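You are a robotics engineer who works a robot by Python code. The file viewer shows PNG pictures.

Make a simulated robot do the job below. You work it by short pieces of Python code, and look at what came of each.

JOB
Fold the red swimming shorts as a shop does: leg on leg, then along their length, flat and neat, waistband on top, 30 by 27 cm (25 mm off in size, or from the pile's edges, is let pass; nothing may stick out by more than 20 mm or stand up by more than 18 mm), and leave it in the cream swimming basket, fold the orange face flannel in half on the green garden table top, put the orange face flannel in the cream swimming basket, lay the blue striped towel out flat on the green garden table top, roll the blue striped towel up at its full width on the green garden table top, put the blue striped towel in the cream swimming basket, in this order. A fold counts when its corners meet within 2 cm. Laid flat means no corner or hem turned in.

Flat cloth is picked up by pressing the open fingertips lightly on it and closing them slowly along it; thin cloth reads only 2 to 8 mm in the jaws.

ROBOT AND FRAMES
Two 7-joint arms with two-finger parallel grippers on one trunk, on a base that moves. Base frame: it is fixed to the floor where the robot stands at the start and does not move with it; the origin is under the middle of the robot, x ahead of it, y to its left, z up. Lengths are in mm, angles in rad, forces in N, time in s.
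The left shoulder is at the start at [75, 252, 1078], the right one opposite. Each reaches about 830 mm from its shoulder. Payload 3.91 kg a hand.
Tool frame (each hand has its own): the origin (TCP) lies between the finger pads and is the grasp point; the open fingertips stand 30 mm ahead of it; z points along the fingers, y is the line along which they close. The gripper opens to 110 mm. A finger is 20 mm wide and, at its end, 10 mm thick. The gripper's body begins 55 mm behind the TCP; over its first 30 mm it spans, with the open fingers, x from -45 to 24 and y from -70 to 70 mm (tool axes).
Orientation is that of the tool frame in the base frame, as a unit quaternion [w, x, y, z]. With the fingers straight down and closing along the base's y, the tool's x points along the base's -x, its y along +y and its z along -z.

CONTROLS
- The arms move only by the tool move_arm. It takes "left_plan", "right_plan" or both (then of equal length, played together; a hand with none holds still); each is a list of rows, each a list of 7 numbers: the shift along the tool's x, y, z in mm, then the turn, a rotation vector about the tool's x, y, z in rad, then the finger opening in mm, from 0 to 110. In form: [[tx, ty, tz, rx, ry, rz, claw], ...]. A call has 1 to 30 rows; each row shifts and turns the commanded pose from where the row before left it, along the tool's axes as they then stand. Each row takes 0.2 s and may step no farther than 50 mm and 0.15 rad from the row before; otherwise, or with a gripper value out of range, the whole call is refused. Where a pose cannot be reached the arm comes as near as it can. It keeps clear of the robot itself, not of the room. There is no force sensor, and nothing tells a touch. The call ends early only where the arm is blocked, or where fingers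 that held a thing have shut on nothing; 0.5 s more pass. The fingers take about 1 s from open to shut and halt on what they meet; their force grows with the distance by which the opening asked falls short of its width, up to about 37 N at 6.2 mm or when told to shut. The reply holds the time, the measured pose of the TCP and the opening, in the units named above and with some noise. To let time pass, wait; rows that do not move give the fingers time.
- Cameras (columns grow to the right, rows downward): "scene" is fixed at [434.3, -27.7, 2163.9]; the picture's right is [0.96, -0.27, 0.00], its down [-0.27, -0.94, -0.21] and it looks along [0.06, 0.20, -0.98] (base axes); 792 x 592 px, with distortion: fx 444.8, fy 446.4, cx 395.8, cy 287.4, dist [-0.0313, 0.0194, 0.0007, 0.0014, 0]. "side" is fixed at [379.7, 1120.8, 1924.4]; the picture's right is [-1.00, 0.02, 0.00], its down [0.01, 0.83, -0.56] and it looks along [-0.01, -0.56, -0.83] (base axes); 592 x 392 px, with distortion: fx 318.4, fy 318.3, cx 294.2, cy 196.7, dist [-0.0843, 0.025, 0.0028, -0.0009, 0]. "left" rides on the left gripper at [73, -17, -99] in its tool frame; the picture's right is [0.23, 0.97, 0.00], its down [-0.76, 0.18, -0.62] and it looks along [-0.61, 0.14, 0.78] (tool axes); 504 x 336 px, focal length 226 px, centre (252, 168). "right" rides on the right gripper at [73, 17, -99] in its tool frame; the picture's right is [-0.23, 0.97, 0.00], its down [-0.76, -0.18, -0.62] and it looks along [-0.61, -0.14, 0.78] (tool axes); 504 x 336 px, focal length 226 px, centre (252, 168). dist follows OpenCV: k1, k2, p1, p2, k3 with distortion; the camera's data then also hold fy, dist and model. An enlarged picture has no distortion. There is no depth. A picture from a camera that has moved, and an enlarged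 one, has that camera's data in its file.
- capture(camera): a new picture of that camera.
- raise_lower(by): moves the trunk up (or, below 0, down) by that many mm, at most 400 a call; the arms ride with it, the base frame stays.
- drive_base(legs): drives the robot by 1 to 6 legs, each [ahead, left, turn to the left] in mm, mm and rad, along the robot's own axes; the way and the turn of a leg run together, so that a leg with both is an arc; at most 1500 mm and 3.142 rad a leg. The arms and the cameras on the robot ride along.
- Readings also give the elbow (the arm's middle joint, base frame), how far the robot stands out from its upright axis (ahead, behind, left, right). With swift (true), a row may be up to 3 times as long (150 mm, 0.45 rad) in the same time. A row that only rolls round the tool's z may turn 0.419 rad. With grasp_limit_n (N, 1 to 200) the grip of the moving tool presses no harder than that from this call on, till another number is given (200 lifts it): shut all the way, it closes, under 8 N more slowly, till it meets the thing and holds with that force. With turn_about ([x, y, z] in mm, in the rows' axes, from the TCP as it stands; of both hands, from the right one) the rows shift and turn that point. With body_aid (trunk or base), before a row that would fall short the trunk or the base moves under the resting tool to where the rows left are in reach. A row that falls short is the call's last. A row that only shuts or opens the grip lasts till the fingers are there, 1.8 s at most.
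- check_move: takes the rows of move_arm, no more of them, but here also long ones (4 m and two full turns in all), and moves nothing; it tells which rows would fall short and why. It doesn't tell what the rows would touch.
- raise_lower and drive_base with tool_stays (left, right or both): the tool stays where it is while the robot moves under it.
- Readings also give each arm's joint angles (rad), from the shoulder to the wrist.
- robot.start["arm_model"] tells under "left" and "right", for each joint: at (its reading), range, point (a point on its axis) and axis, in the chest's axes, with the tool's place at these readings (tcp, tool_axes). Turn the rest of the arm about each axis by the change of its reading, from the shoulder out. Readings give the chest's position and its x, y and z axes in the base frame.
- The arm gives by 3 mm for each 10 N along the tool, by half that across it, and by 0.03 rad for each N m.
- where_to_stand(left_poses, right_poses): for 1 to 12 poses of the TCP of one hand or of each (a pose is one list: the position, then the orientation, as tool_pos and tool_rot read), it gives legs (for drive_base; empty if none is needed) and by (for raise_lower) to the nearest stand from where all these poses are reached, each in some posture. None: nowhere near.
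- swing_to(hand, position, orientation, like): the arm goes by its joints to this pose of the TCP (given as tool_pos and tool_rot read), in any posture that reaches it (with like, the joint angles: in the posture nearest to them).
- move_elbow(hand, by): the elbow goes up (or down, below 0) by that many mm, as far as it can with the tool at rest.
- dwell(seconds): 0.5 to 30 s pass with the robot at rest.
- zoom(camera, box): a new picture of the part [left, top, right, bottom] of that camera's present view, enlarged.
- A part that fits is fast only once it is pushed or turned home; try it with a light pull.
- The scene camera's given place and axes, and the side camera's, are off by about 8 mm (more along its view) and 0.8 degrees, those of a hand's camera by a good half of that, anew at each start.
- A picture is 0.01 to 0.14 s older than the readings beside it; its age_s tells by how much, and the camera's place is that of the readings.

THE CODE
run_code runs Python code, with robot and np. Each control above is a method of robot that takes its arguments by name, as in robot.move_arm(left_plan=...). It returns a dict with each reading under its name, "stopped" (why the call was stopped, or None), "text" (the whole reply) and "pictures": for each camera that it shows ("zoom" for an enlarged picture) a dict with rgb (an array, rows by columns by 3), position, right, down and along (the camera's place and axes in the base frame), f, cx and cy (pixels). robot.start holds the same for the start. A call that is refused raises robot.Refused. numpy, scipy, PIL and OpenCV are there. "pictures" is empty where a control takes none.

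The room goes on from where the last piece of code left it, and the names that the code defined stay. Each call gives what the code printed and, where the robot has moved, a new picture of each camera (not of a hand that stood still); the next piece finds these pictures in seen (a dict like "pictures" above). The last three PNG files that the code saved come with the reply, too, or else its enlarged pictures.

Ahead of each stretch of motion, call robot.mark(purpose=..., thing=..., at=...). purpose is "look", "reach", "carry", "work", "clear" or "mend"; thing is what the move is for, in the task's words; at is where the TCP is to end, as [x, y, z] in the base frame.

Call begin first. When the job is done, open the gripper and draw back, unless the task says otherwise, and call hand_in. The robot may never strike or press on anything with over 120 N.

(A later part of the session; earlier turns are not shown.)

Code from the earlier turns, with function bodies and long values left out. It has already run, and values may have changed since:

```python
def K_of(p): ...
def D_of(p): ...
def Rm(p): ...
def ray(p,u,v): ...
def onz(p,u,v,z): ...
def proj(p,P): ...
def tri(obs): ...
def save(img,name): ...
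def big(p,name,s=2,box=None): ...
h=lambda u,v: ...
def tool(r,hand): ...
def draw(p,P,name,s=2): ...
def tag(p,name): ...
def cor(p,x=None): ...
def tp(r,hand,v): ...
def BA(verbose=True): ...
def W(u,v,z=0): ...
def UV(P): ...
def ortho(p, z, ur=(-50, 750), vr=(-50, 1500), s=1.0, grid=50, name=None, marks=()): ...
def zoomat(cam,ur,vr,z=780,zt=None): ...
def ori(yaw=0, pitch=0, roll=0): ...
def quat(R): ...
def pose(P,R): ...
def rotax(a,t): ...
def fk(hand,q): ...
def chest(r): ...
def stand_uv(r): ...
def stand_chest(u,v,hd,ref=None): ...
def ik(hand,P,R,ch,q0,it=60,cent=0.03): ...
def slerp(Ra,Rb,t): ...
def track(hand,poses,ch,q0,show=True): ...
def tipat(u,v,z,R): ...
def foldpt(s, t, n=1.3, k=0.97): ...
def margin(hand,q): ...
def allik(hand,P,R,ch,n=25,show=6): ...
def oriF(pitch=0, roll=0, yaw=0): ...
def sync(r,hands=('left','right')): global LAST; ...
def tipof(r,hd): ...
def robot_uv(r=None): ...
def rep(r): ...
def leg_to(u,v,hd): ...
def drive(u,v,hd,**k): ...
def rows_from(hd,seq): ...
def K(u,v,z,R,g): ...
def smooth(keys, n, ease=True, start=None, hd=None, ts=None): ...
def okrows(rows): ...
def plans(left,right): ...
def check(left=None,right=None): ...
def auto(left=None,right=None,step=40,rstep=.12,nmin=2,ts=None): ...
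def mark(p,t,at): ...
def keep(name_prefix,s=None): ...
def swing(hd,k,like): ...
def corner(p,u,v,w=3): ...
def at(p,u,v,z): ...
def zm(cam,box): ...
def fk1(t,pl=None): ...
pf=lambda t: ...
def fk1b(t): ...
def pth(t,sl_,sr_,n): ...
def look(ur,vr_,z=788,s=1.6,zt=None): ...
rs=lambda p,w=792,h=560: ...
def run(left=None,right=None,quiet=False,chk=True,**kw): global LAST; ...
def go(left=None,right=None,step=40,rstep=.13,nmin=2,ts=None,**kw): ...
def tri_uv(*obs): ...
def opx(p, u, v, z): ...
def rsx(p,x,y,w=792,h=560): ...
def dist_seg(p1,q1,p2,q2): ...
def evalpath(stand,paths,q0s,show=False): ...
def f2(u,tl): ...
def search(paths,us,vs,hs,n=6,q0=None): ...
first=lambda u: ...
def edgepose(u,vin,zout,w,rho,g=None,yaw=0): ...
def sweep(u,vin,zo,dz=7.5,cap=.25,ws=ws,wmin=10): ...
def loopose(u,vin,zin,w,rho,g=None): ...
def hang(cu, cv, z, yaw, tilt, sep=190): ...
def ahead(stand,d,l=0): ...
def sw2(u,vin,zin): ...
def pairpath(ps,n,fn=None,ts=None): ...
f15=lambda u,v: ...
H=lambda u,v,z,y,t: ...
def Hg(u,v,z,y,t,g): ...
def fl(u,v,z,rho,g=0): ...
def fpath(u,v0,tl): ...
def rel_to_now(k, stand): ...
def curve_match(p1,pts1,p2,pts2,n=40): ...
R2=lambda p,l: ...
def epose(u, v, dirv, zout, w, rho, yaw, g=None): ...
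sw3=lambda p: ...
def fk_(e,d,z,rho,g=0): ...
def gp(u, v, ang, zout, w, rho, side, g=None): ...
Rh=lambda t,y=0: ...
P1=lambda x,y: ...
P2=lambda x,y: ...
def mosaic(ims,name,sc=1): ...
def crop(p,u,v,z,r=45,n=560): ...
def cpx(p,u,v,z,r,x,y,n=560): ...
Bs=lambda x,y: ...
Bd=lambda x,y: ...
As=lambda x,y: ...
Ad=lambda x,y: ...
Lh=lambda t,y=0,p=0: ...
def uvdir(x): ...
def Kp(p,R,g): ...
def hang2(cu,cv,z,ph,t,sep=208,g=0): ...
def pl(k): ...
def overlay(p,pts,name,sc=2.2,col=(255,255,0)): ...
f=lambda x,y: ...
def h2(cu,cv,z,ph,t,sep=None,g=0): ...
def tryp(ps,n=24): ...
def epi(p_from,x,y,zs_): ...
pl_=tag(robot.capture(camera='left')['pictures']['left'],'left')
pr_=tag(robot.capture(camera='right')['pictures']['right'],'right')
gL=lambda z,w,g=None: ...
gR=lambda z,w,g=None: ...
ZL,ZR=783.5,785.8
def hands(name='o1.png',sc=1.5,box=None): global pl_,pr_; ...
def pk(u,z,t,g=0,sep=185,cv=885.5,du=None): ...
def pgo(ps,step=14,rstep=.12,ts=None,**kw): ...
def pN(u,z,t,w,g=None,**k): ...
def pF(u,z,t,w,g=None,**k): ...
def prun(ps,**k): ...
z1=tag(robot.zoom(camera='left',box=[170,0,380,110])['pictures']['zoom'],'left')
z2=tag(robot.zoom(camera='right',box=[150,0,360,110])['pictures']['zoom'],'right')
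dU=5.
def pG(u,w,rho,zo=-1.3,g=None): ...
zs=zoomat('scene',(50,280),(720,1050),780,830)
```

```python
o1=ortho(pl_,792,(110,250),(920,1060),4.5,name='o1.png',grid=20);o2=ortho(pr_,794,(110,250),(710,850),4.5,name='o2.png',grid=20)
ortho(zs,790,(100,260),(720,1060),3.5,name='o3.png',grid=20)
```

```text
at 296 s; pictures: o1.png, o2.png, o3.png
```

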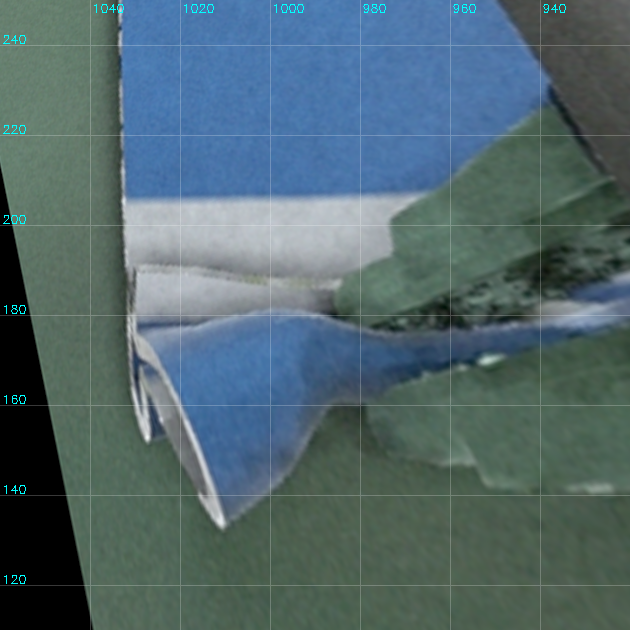

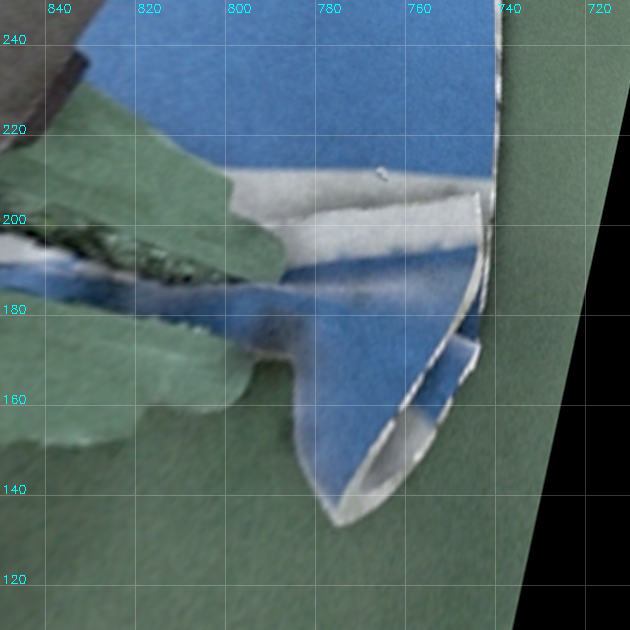

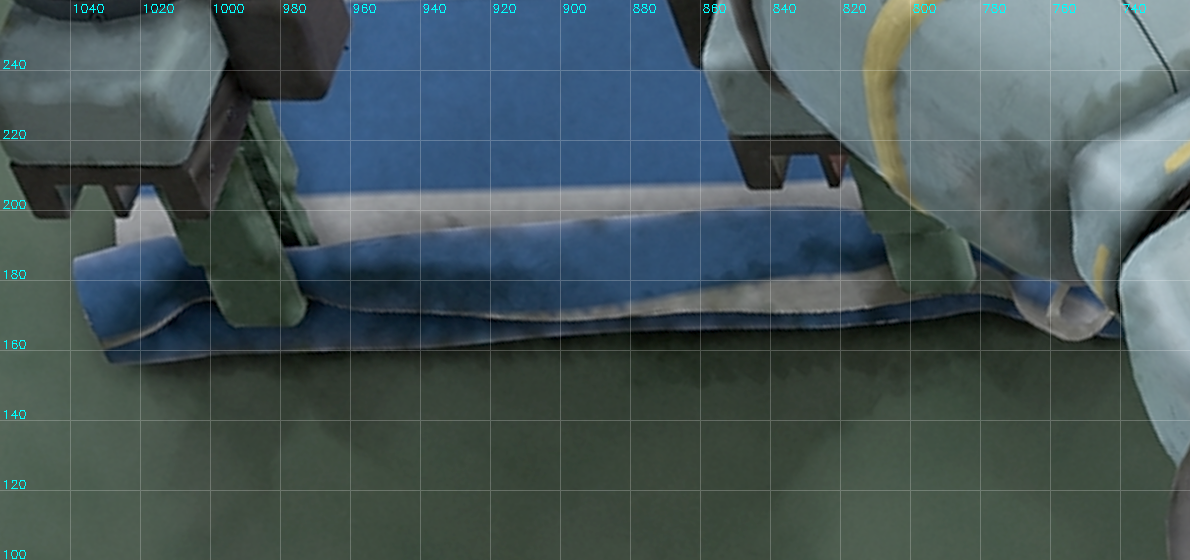

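```python
pgo([pk(172,802.5,-.76,du=2),pk(165,800.5,-.8,du=-1)],step=8,nmin=4)
hands()
zs=zoomat('scene',(50,280),(720,1050),780,830);ortho(zs,790,(100,260),(720,1060),3.5,name='o3.png',grid=20)
```

```text
t 297.9 stopped None stand [-243.0, 904.0, -0.003] chestz 1223
 left tip [165.8 978.4 801.2] meas-cmd [0.7 0.5 0.8] rot 0.006 w 8.0 q [ 1.35  0.06 -1.42  0.74  1.65 -1.89 -0.85] elbow [  86. 1149. 1057.]
 right tip [164.5 792.7 803.1] meas-cmd [ 0.5 -0.4  0.3] rot 0.003 w 7.7 q [ 1.36  0.17 -1.46  0.85  1.69 -1.88 -0.86] elbow [  84.  626. 1060.]
at 298 s; pictures: scene, right, left, side, o1.png, o3.png
```

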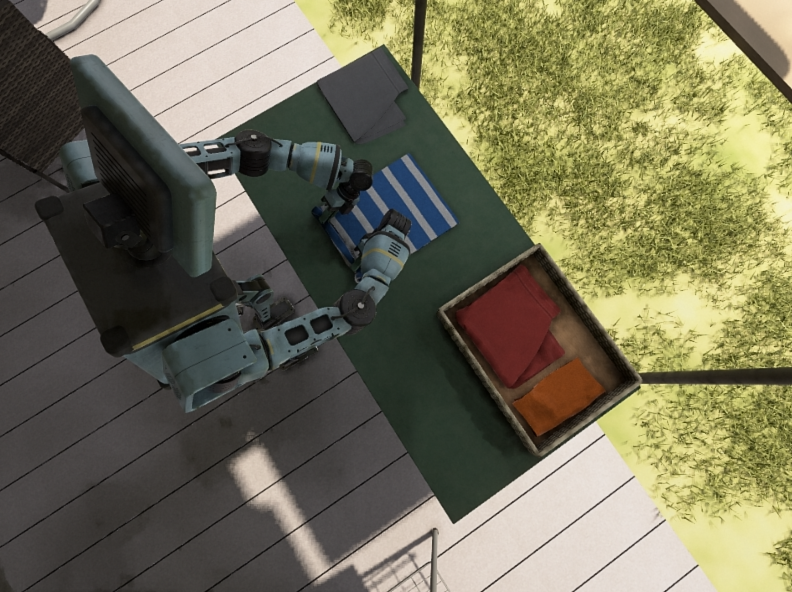

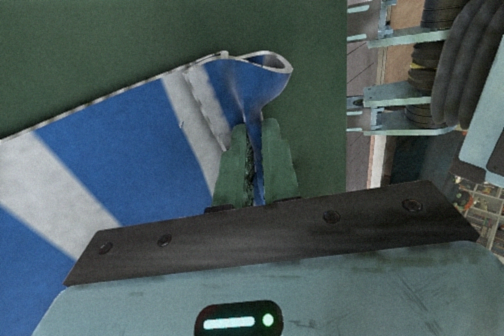

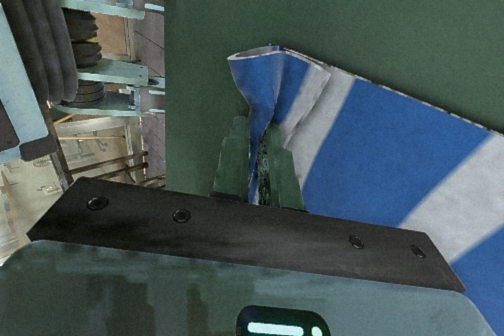

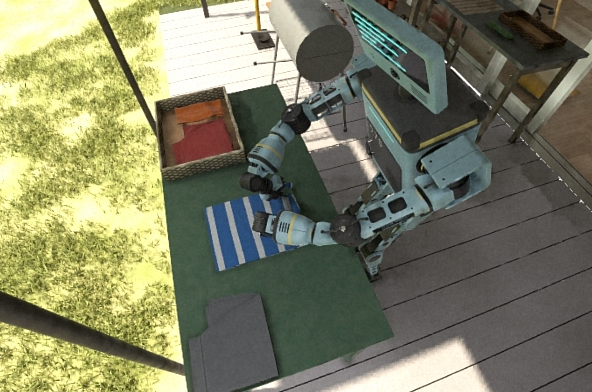

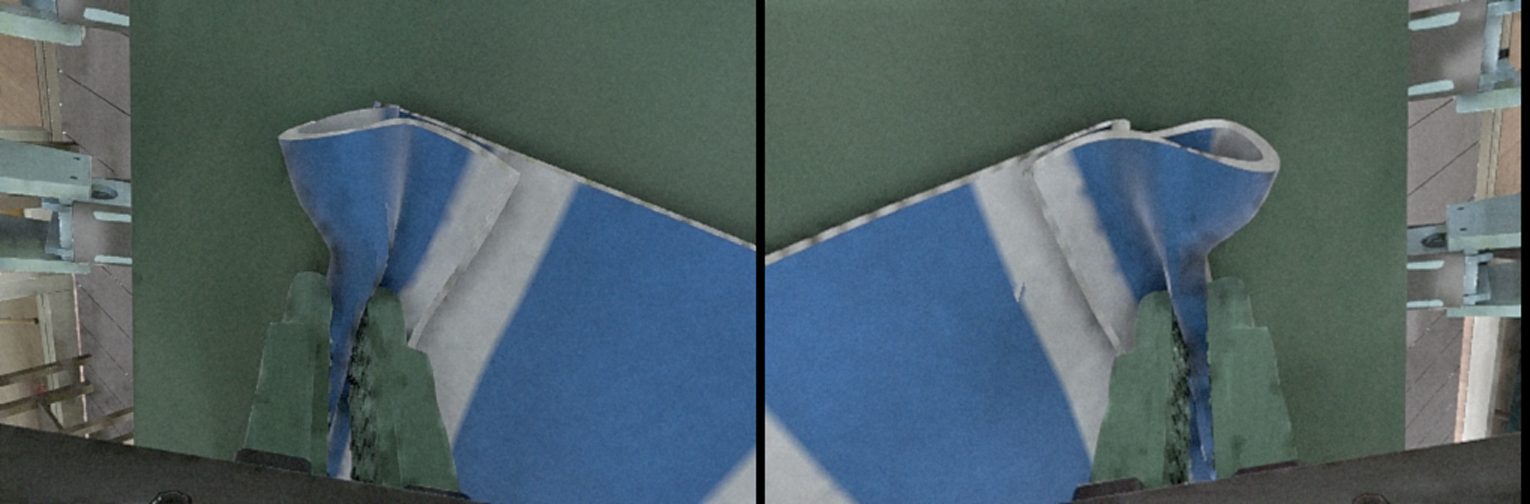

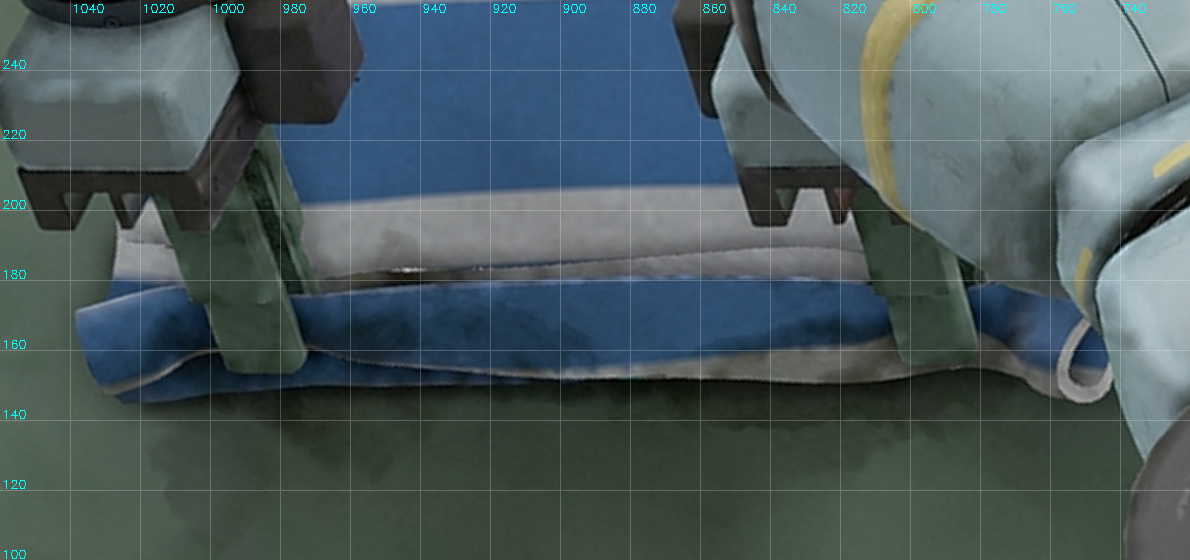

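```python
dU=1.
prun([pN(164,808,-.72,12),pN(166,811,-.6,19),pN(168,811.5,-.47,27),pN(170,810,-.34,36),pN(172,808,-.21,45),pN(174,806,-.09,53),pN(175,805,0,56)])
hands()
zs=zoomat('scene',(50,280),(720,1050),780,830);ortho(zs,790,(100,260),(720,1060),3.5,name='o3.png',grid=20)
```

```text
t 299.7 stopped None stand [-243.0, 904.0, -0.003] chestz 1222
 left tip [202.9 978.2 806.1] meas-cmd [-0.2  0.3  1.1] rot 0.006 w 56.3 q [ 1.39  0.4  -1.52  1.62  1.13 -1.46 -0.33] elbow [  79. 1258. 1073.]
 right tip [204.1 792.5 807.9] meas-cmd [ 0.1 -0.5  0.6] rot 0.002 w 55.6 q [ 1.41  0.49 -1.53  1.67  1.15 -1.44 -0.38] elbow [  66.  522. 1082.]
at 300 s; pictures: scene, right, left, side, o1.png, o3.png
```

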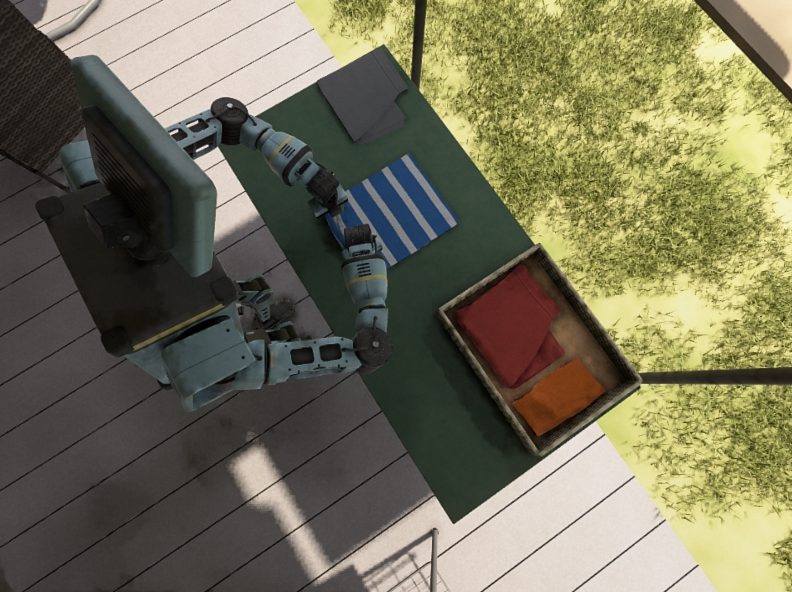

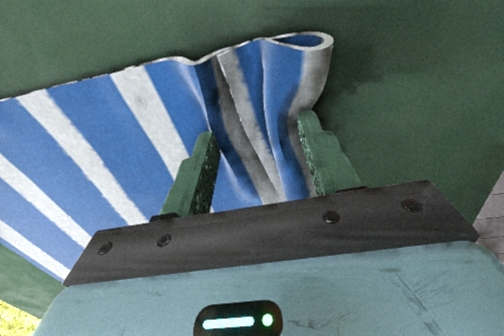

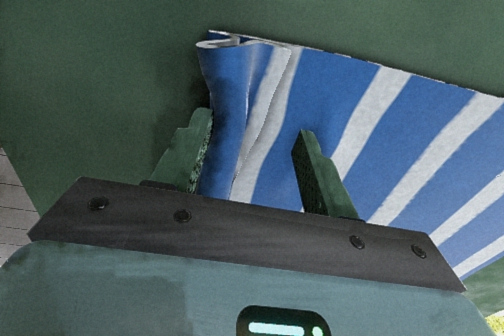

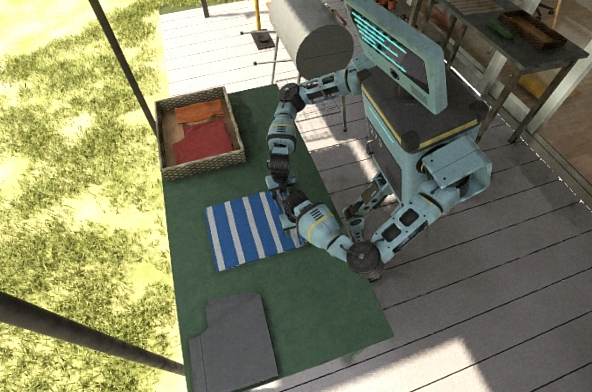

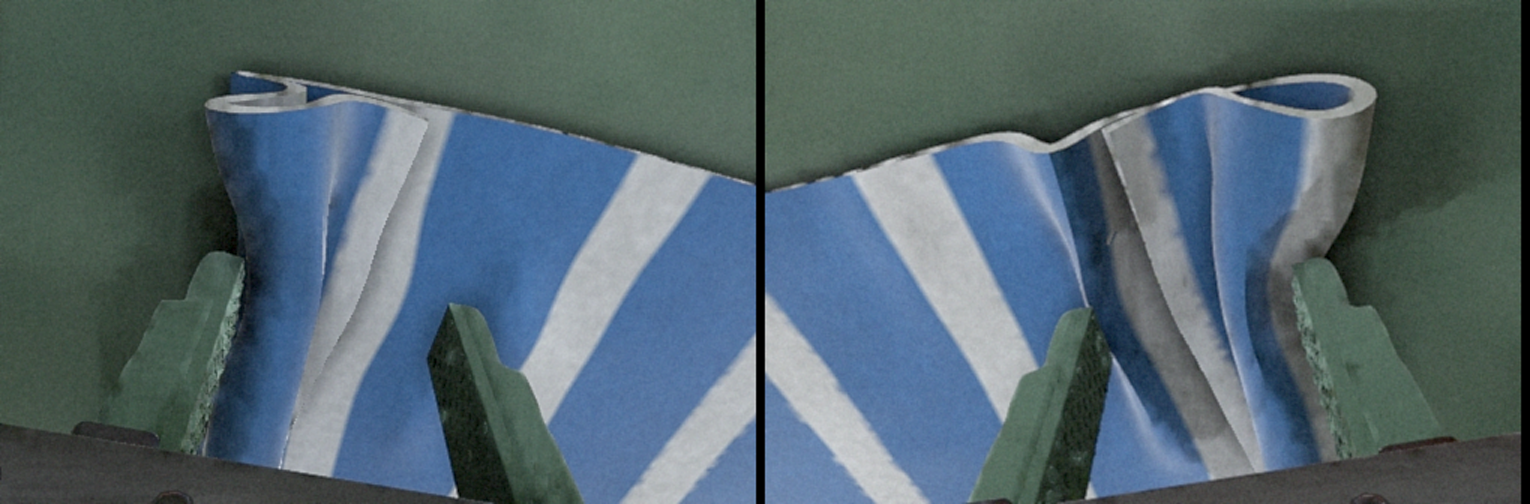

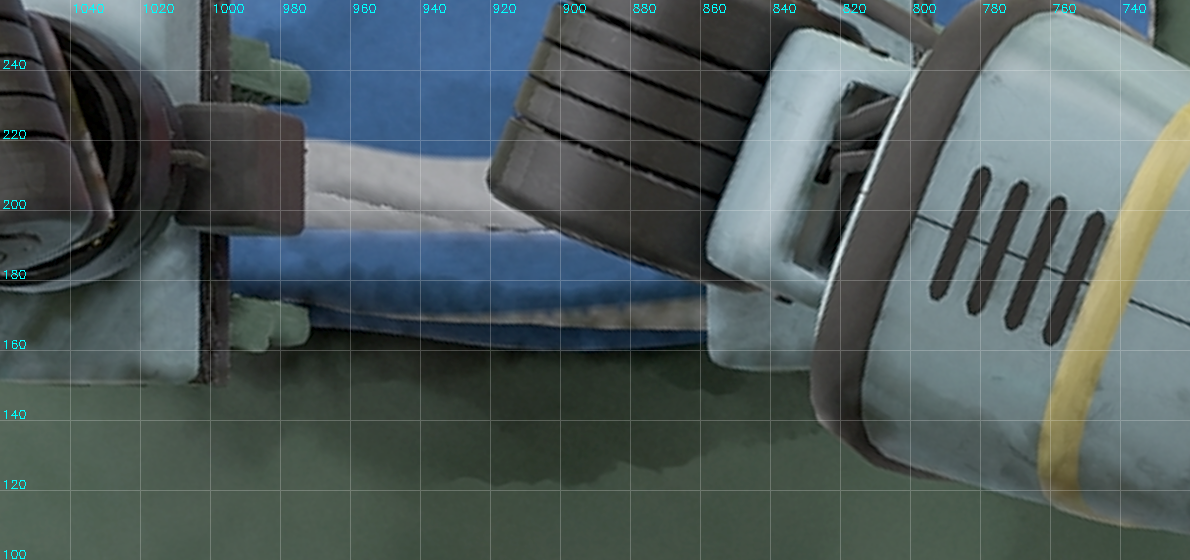

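```python
PL1,PR1=pl_,pr_
ZL1=tag(robot.zoom(camera='left',box=[150,10,390,215])['pictures']['zoom'],'left');ZR1=tag(robot.zoom(camera='right',box=[120,10,360,215])['pictures']['zoom'],'right')
ortho(ZL1,797,(140,270),(920,1050),5,name='o1.png',grid=20);ortho(ZR1,799,(140,270),(720,850),5,name='o2.png',grid=20)
SD1=zoomat('side',(120,280),(720,1050),780,830);big(SD1,'o3.png',2)
```

```text
at 300 s; pictures: o1.png, o2.png, o3.png
```

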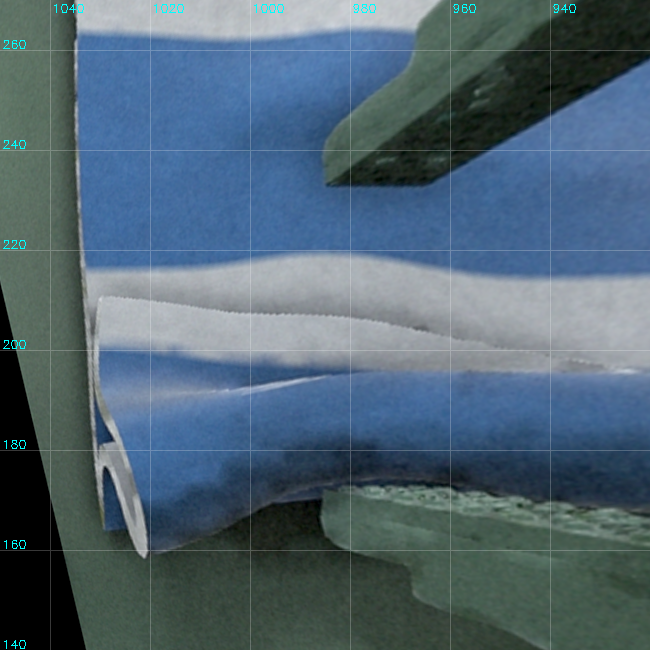

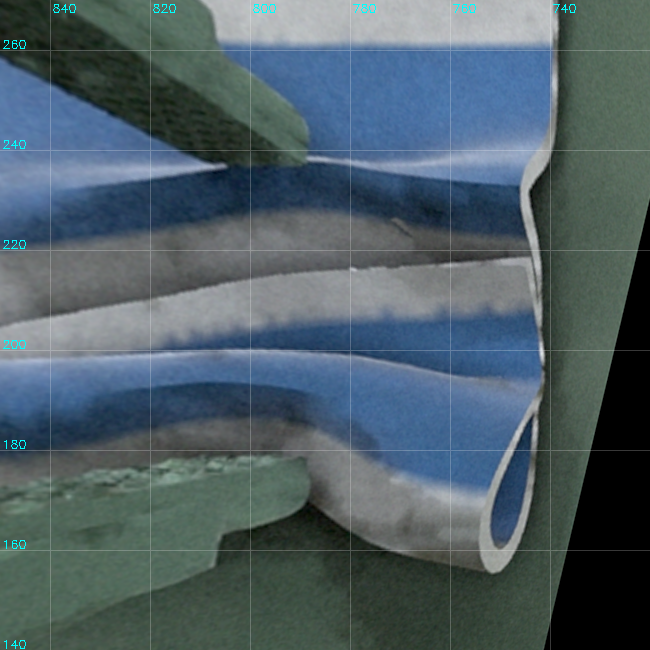

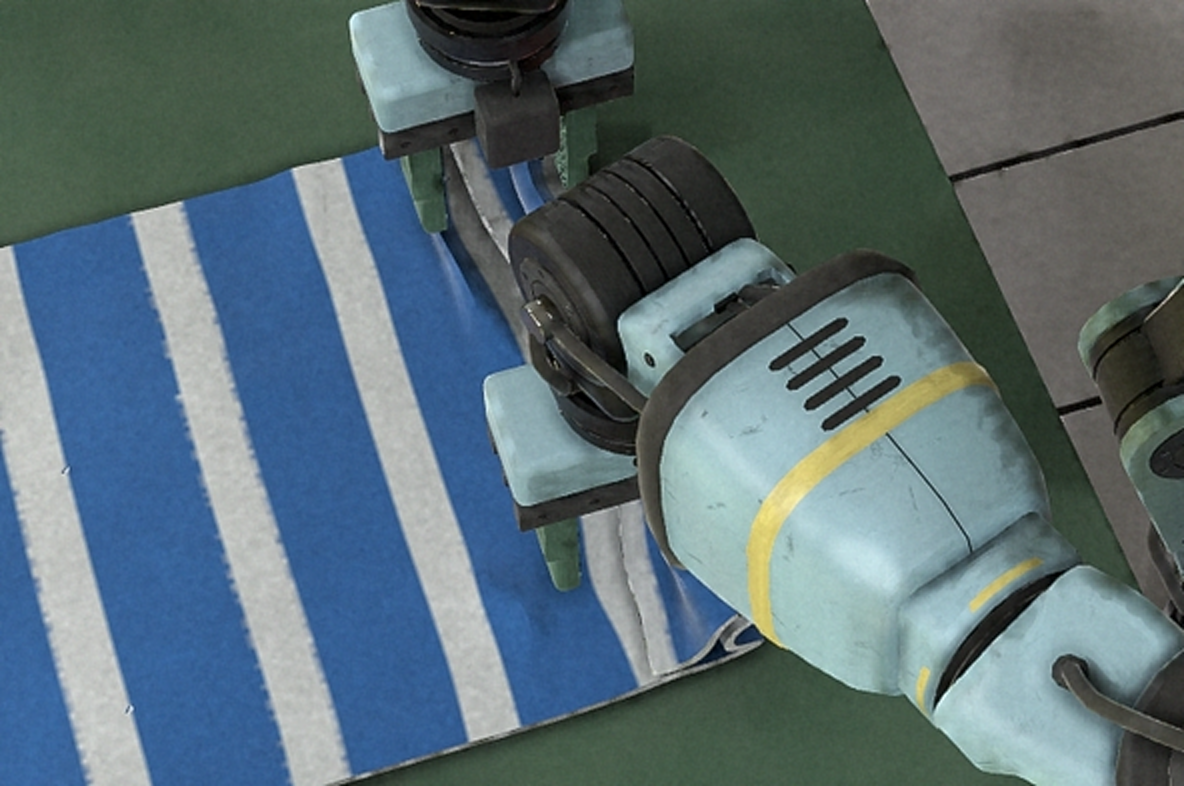

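```python
zz=zoomat('side',(150,230),(990,1050),780,820);big(zz,'o1.png',1.6)
pts=[(211,1030),(200,1031),(190,1030),(183,1027),(170,1024),(159,1021)]
side_curve=[(655,680),(680,668),(705,648),(720,628),(735,617),(750,616),(765,620)]
print(curve_match(ZL1,[opx(ZL1,u,v,797)[1:] for u,v in pts],SD1,[(x/2,y/2) for x,y in side_curve]))
for u,v in pts: print([at(*opx(ZL1,u,v,797),z) for z in (790,800,810)])
print()
for u,v in [(218,744),(205,742),(192,742),(180,748),(168,753),(157,751)]: print([at(*opx(ZR1,u,v,799),z) for z in (792,802,812)])
```

```text
[(array([ 212. , 1029.5,  789.5]), 0.8), (array([ 200.2, 1030.8,  795.7]), 0.0), (array([ 189.1, 1032.9,  815.9]), 0.0), (array([ 183. , 1032. ,  825.7]), 0.0), (array([ 172.2, 1028.8,  821.1]), 0.0), (array([ 159.2, 1020.2,  793.3]), 0.8)]
[array([ 212.4, 1028.9,  790. ]), array([ 210.4, 1030.5,  800. ]), array([ 208.4, 1032. ,  810. ])]
[array([ 200.9, 1030. ,  790. ]), array([ 199.6, 1031.4,  800. ]), array([ 198.4, 1032.9,  810. ])]
[array([ 190.4, 1028.9,  790. ]), array([ 189.8, 1030.5,  800. ]), array([ 189.3, 1032. ,  810. ])]
[array([ 183. , 1025.8,  790. ]), array([ 183. , 1027.5,  800. ]), array([ 183. , 1029.3,  810. ])]
[array([ 169.4, 1022.6,  790. ]), array([ 170.3, 1024.6,  800. ]), array([ 171.2, 1026.6,  810. ])]
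[array([ 157.8, 1019.5,  790. ]), array([ 159.5, 1021.7,  800. ]), array([ 161.2, 1023.9,  810. ])]

[array([219.4, 745.3, 792. ]), array([217.4, 743.4, 802. ]), array([215.5, 741.6, 812. ])]
[array([205.7, 743.2, 792. ]), array([204.7, 741.5, 802. ]), array([203.7, 739.8, 812. ])]
[array([192. , 743.2, 792. ]), array([192. , 741.5, 802. ]), array([191.9, 739.8, 812. ])]
[array([179.4, 749.5, 792. ]), array([180.3, 747.4, 802. ]), array([181.1, 745.2, 812. ])]
[array([166.8, 754.7, 792. ]), array([168.5, 752.3, 802. ]), array([170.2, 749.8, 812. ])]
[array([155.2, 752.6, 792. ]), array([157.8, 750.3, 802. ]), array([160.3, 747.9, 812. ])]
at 300 s; pictures: o1.png
```

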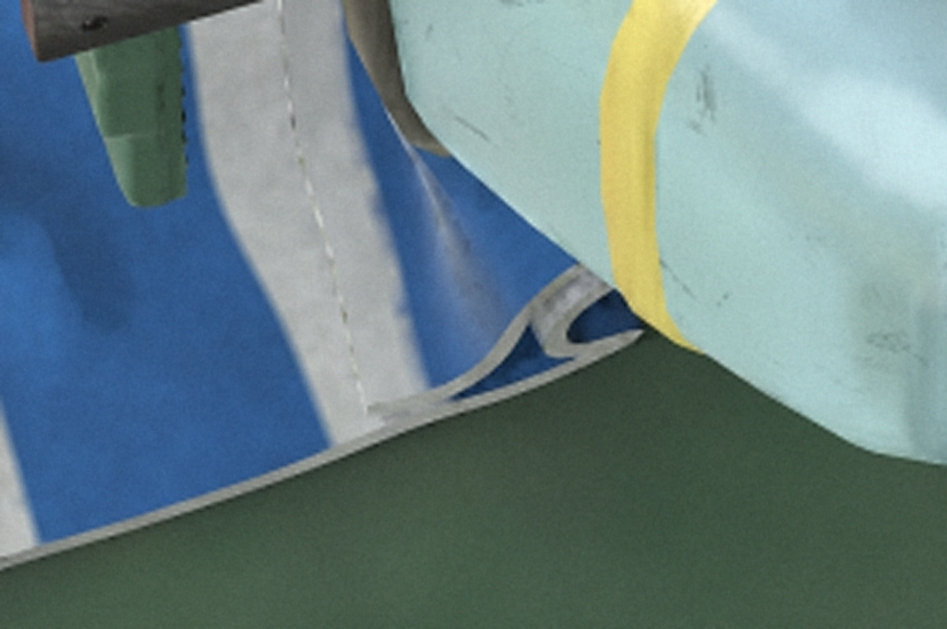

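```python
dU=4.
mark('mend','blue striped towel',W(110,885,796))
prun([pF(226,806,0,68),pF(217,802,0,80),pF(207,798,0,88),pF(197,797.5,0,90),pF(188,800,0,90),pF(179,803,0,90),pF(170,804,0,90),pF(161,802,0,90),pF(153,798.5,0,90),pF(146,796,0,90)])
hands()
zs=zoomat('scene',(50,280),(720,1050),780,830);ortho(zs,790,(80,260),(720,1060),3.5,name='o3.png',grid=20)
```

```text
t 302.1 stopped None stand [-243.0, 904.0, -0.003] chestz 1223
 left tip [101.1 978.5 796.5] meas-cmd [0.1 0.6 0.5] rot 0.004 w 88.5 q [ 1.31  0.48 -1.6   1.95  1.   -1.5  -0.06] elbow [  57. 1282. 1053.]
 right tip [104.8 792.3 797.9] meas-cmd [-0.3 -0.6 -0.4] rot 0.004 w 90.6 q [ 1.31  0.58 -1.58  2.    1.01 -1.48 -0.13] elbow [  39.  495. 1062.]
at 302 s; pictures: scene, right, left, side, o1.png, o3.png
```

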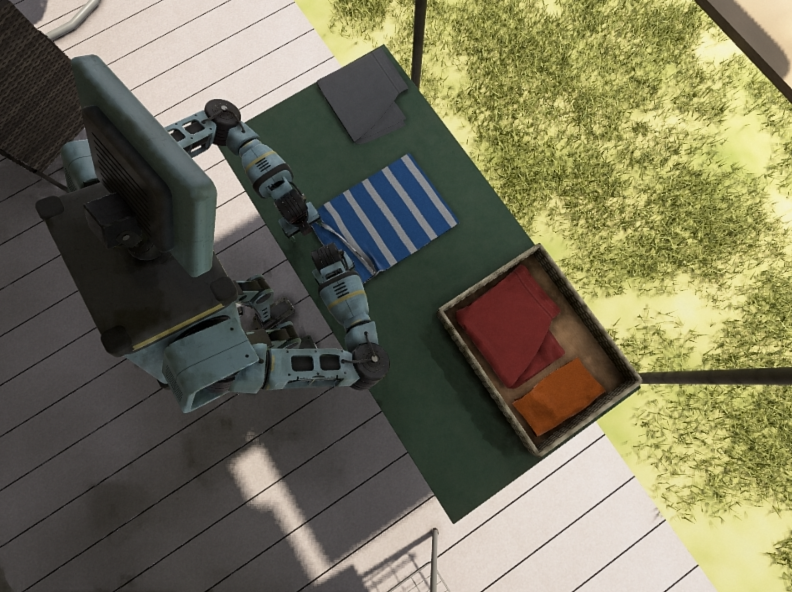

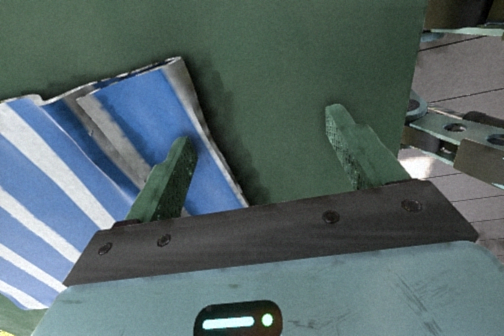

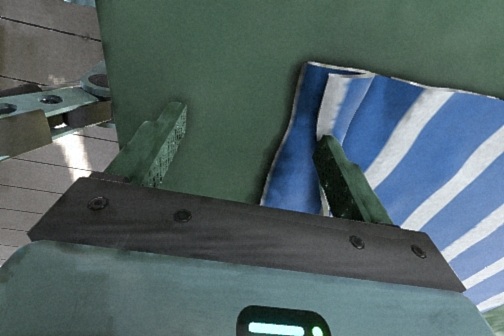

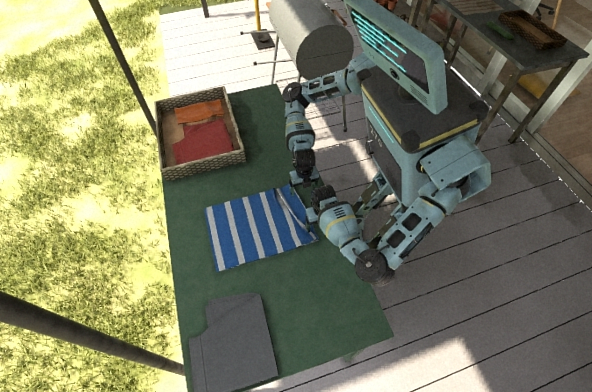

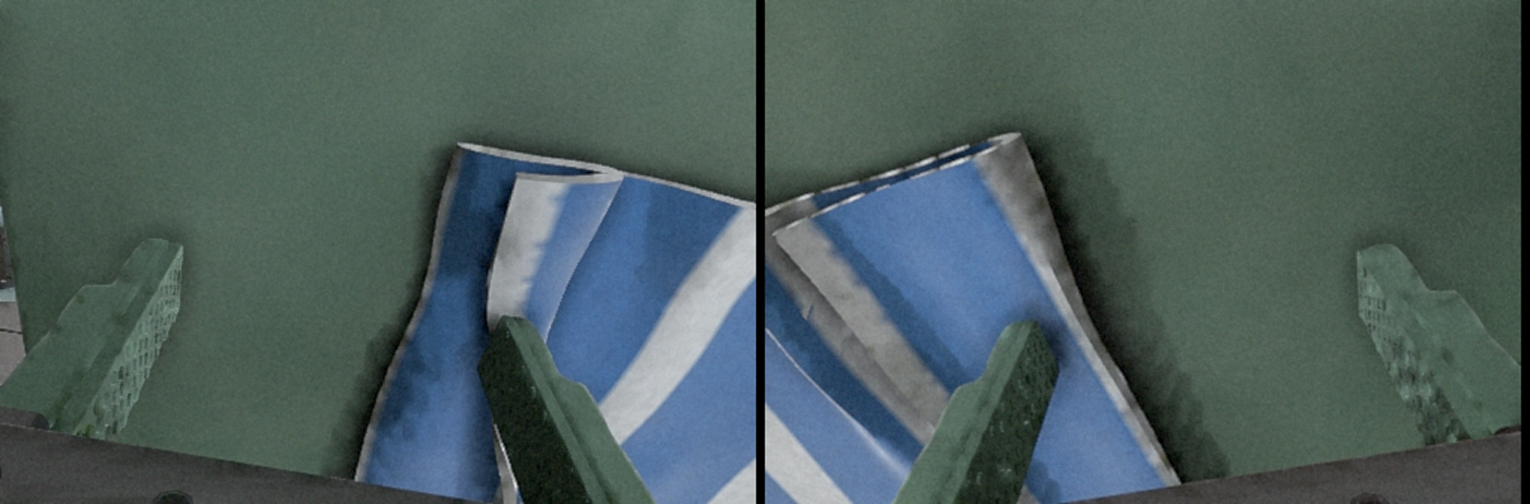

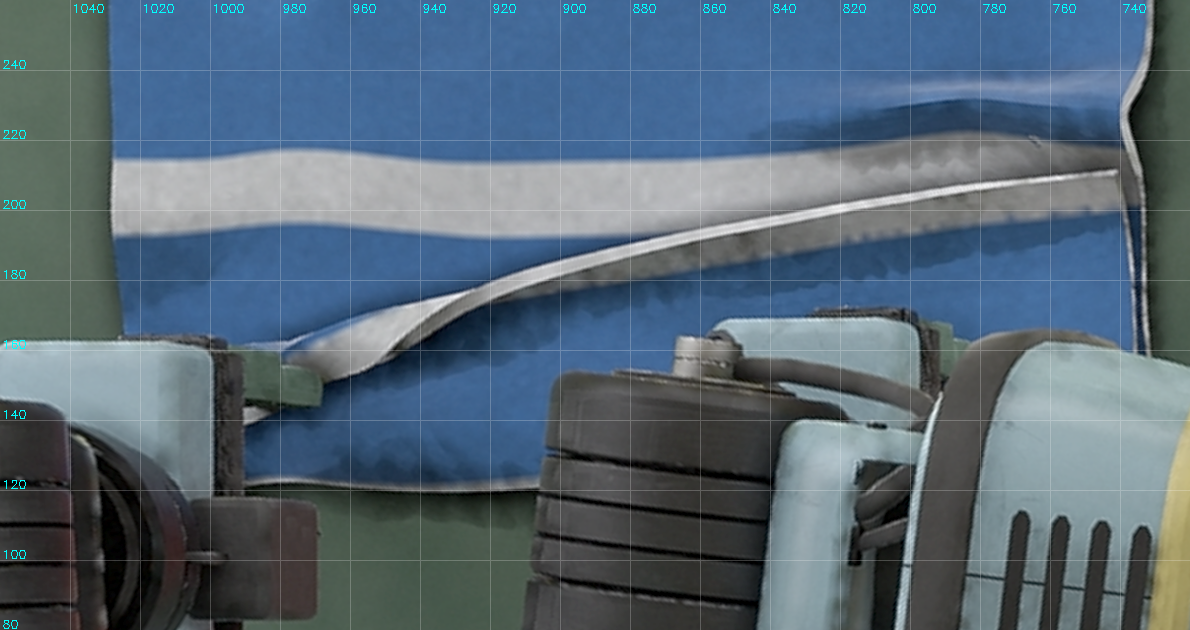

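```python
mark('mend','blue striped towel',W(190,885,822))
prun([pF(148,806,0,84),pF(156,818,-.06,72,du=8),pF(172,825,-.15,60,du=14),pF(190,825,-.25,50,du=18),pF(200,822,-.33,44,du=20),pF(203,820,-.38,42,du=20)])
a1,a2=hands()
zs=zoomat('scene',(50,280),(720,1050),780,830);ortho(zs,790,(80,260),(720,1060),3.5,name='o3.png',grid=20)
zd=zoomat('side',(100,260),(720,1050),780,830);big(zd,'o2.png',2)
```

```text
t 304.1 stopped None stand [-243.0, 904.0, -0.003] chestz 1223
 left tip [183.5 978.  828.3] meas-cmd [0.  0.  0.5] rot 0.004 w 43.8 q [ 1.41  0.3  -1.44  1.34  1.48 -1.66 -0.53] elbow [  89. 1227. 1077.]
 right tip [204.  792.7 830.6] meas-cmd [ 0.6 -0.2  0.5] rot 0.003 w 43.8 q [ 1.44  0.35 -1.46  1.3   1.5  -1.66 -0.64] elbow [  86.  565. 1088.]
at 304 s; pictures: scene, right, left, side, o1.png, o3.png, o2.png
```

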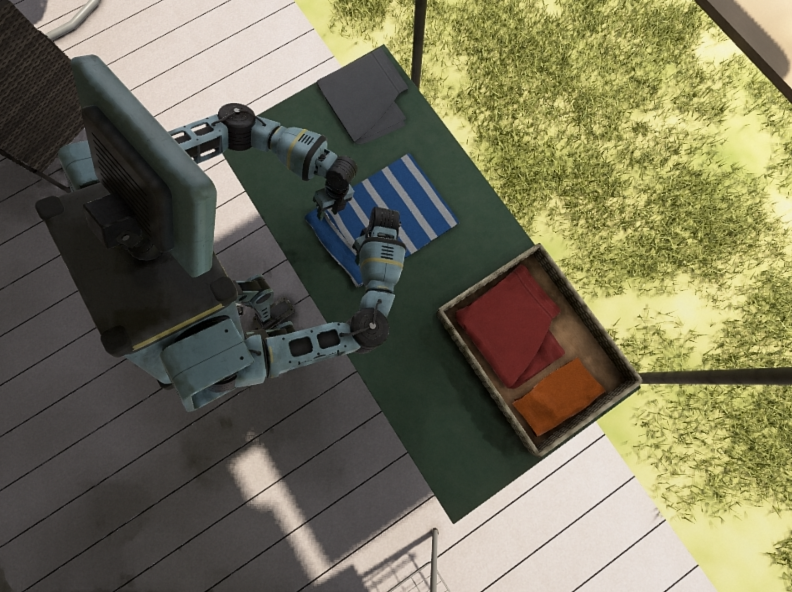

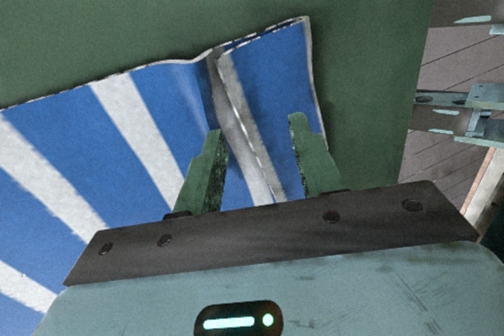

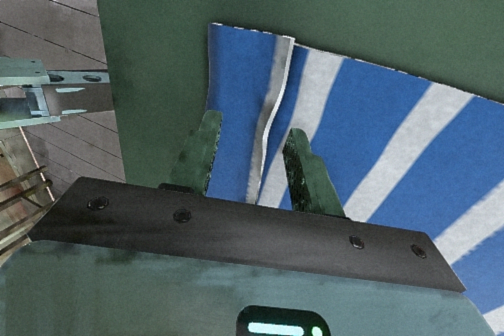

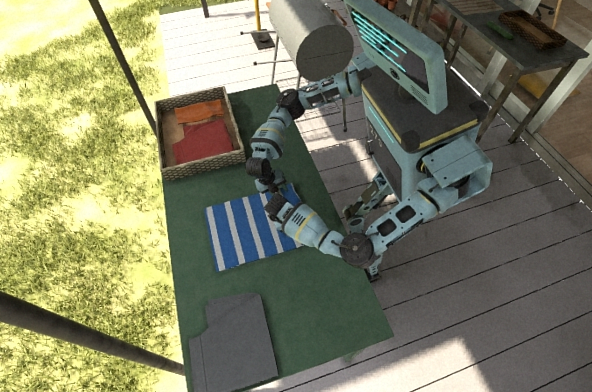

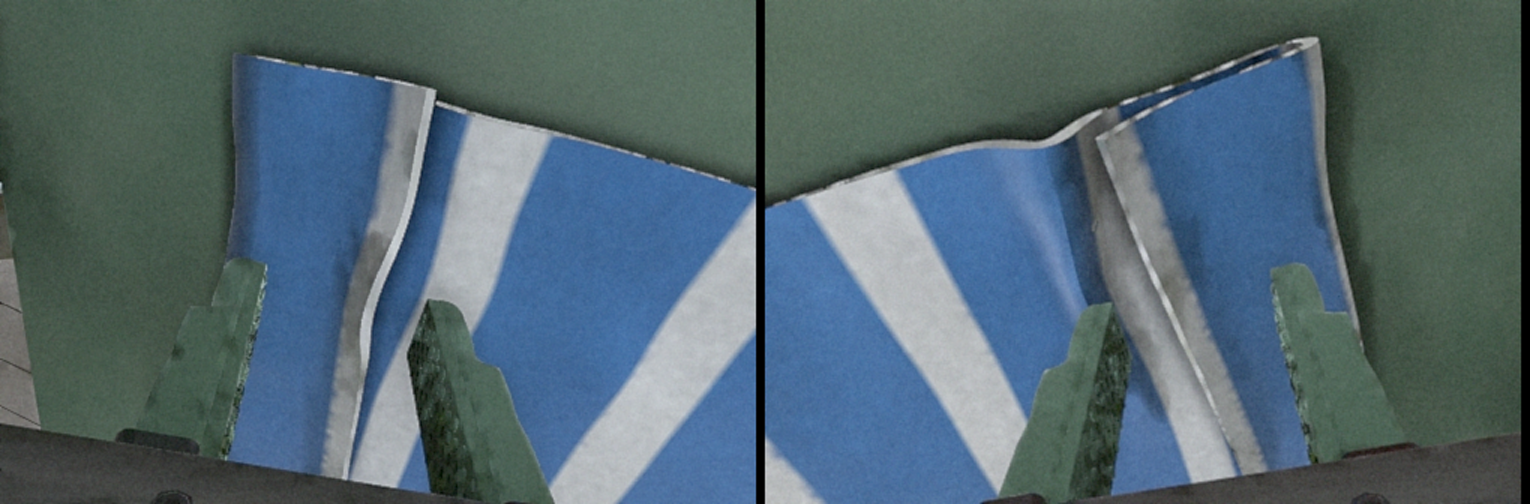

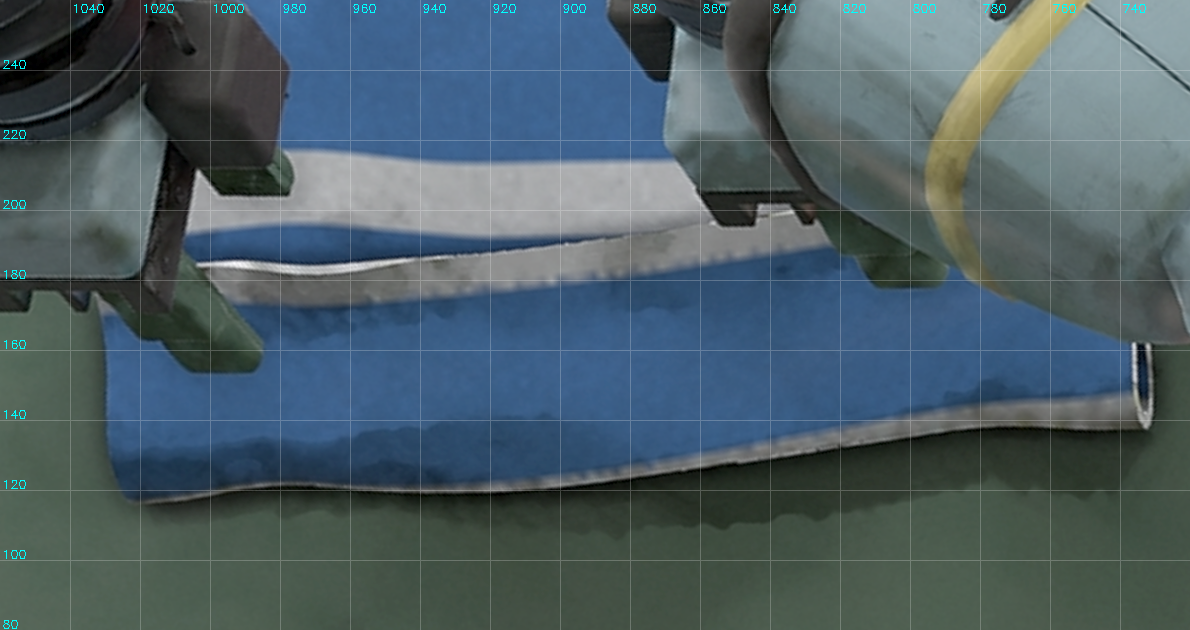

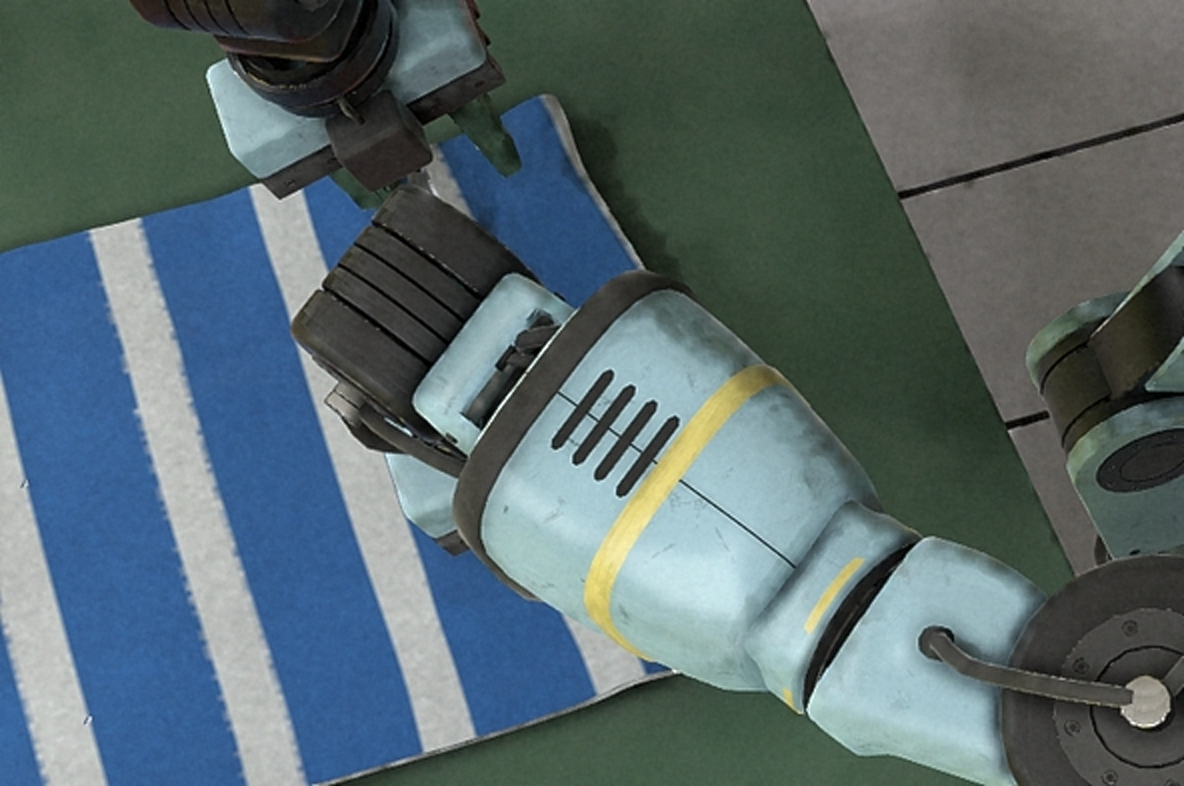

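```python
offs=a1['rgb'].shape[1]+6
def mR(x,y): return ((x/1.5-offs),y/1.5)
def mL(x,y): return (x/1.5,y/1.5)
print('right hem');print(curve_match(a2,[mR(*p) for p in [(1098,140),(1125,205),(1150,265),(1185,345),(1215,415)]],zd,[(x/2,y/2) for x,y in [(432,150),(445,180),(465,210),(500,255)]]))
for p in [(1098,140),(1150,265),(1185,345),(1215,415)]: print([at(a2,*mR(*p),z) for z in (792,798,804)])
print('left hem')
zs=zoomat('scene',(150,230),(820,1050),780,830)
hp=[opx(zs,u,v,790)[1:] for u,v in [(184.5,1002),(183.5,985),(183,970),(184,955),(186,940),(189,910)]]
print(curve_match(a1,[mL(*p) for p in [(408,215),(385,275),(368,320),(364,365),(358,430)]],zs,hp))
for p in [(385,275),(368,320),(364,365),(358,430)]: print([at(a1,*mL(*p),z) for z in (792,798,804)])
```

```text
right hem
[(array([208.9, 749.5, 800.6]), 3.5), (array([211.1, 762.2, 818.9]), 2.9), (array([212.9, 772.9, 834.4]), 2.5), (array([215. , 785.9, 853.2]), 1.7), (array([214.4, 804.6, 858.6]), 1.1)]
[array([210.9, 751.2, 792. ]), array([211.9, 750. , 798. ]), array([213. , 748.8, 804. ])]
[array([206.9, 791.8, 792. ]), array([208.1, 789.1, 798. ]), array([209.3, 786.4, 804. ])]
[array([202.9, 826.2, 792. ]), array([204.3, 822.2, 798. ]), array([205.7, 818.3, 804. ])]
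[array([198.8, 864.1, 792. ]), array([200.3, 858.7, 798. ]), array([201.9, 853.4, 804. ])]
left hem
[(array([184.4, 998.3, 788.5]), 0.0), (array([183.3, 977.1, 789.5]), 0.0), (array([183.2, 961.4, 794.3]), 0.0), (array([186. , 940.4, 789.9]), 0.0), (array([190.5, 909.8, 789.9]), 1.5)]
[array([183.8, 978.3, 792. ]), array([184.8, 980.9, 798. ]), array([185.9, 983.6, 804. ])]
[array([182.8, 960.1, 792. ]), array([183.9, 963.4, 798. ]), array([185. , 966.8, 804. ])]
[array([186.4, 941.8, 792. ]), array([187.4, 945.8, 798. ]), array([188.3, 949.8, 804. ])]
[array([192.3, 911.4, 792. ]), array([193.1, 916.5, 798. ]), array([193.8, 921.6, 804. ])]
at 304 s; pictures: 543_zoom.png
```

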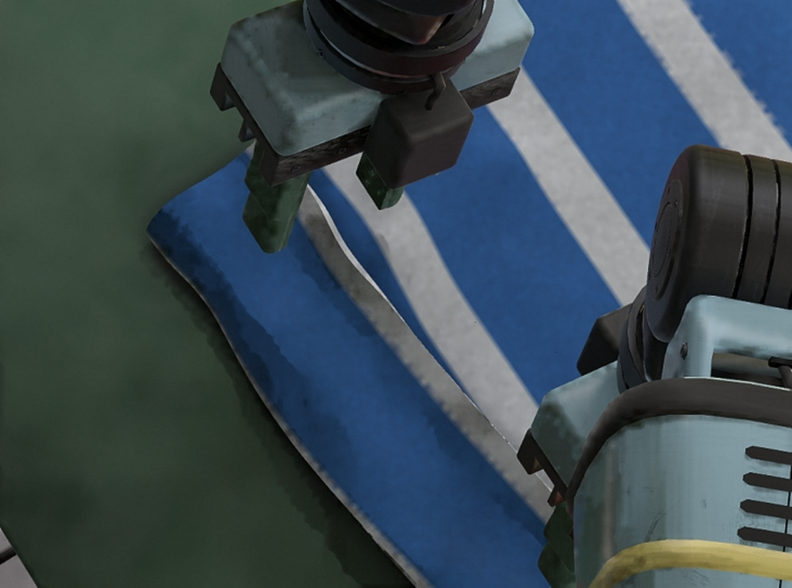

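```python
def rF(u,z,t,w,g=None,v=793): return K(u-w/2*np.cos(t),v,z-w/2*np.sin(t),Rh(t),w if g is None else g)
def lF(u,z,t,w,g=None,v=978): return K(u-w/2*np.cos(t),v,z-w/2*np.sin(t),Lh(t),w if g is None else g)
mark('mend','blue striped towel',W(150,793,800))
Rr=[rF(208,816,-.3,38),rF(192,808,-.22,34),rF(181,799,-.16,30),rF(178,793.6,-.15,30),rF(177,793,-.15,30),rF(169,793,-.15,30),rF(160,793,-.15,30),rF(154,793,-.15,30),rF(155,800,-.2,30),rF(166,812,-.31,30),rF(184,814,-.43,30),rF(196,808,-.55,30),rF(199,803,-.62,30)]
Lr=smooth([lF(198,801,-.62,30,v=972)],len(Rr),hd='left')
run(Lr,Rr)
a1,a2=hands()
zs=zoomat('scene',(50,280),(720,1050),780,830);ortho(zs,790,(80,260),(720,1060),3.5,name='o3.png',grid=20)
```

```text
t 307.1 stopped None stand [-243.0, 904.0, -0.003] chestz 1223
 left tip [185.8 972.7 811.1] meas-cmd [0.  0.7 1.4] rot 0.004 w 29.7 q [ 1.39  0.14 -1.43  0.94  1.59 -1.78 -0.74] elbow [  91. 1173. 1068.]
 right tip [187.  793.1 812. ] meas-cmd [0.2 0.1 0.3] rot 0.003 w 29.7 q [ 1.41  0.24 -1.47  1.02  1.63 -1.78 -0.79] elbow [  88.  602. 1075.]
at 307 s; pictures: scene, right, left, side, o1.png, o3.png
```

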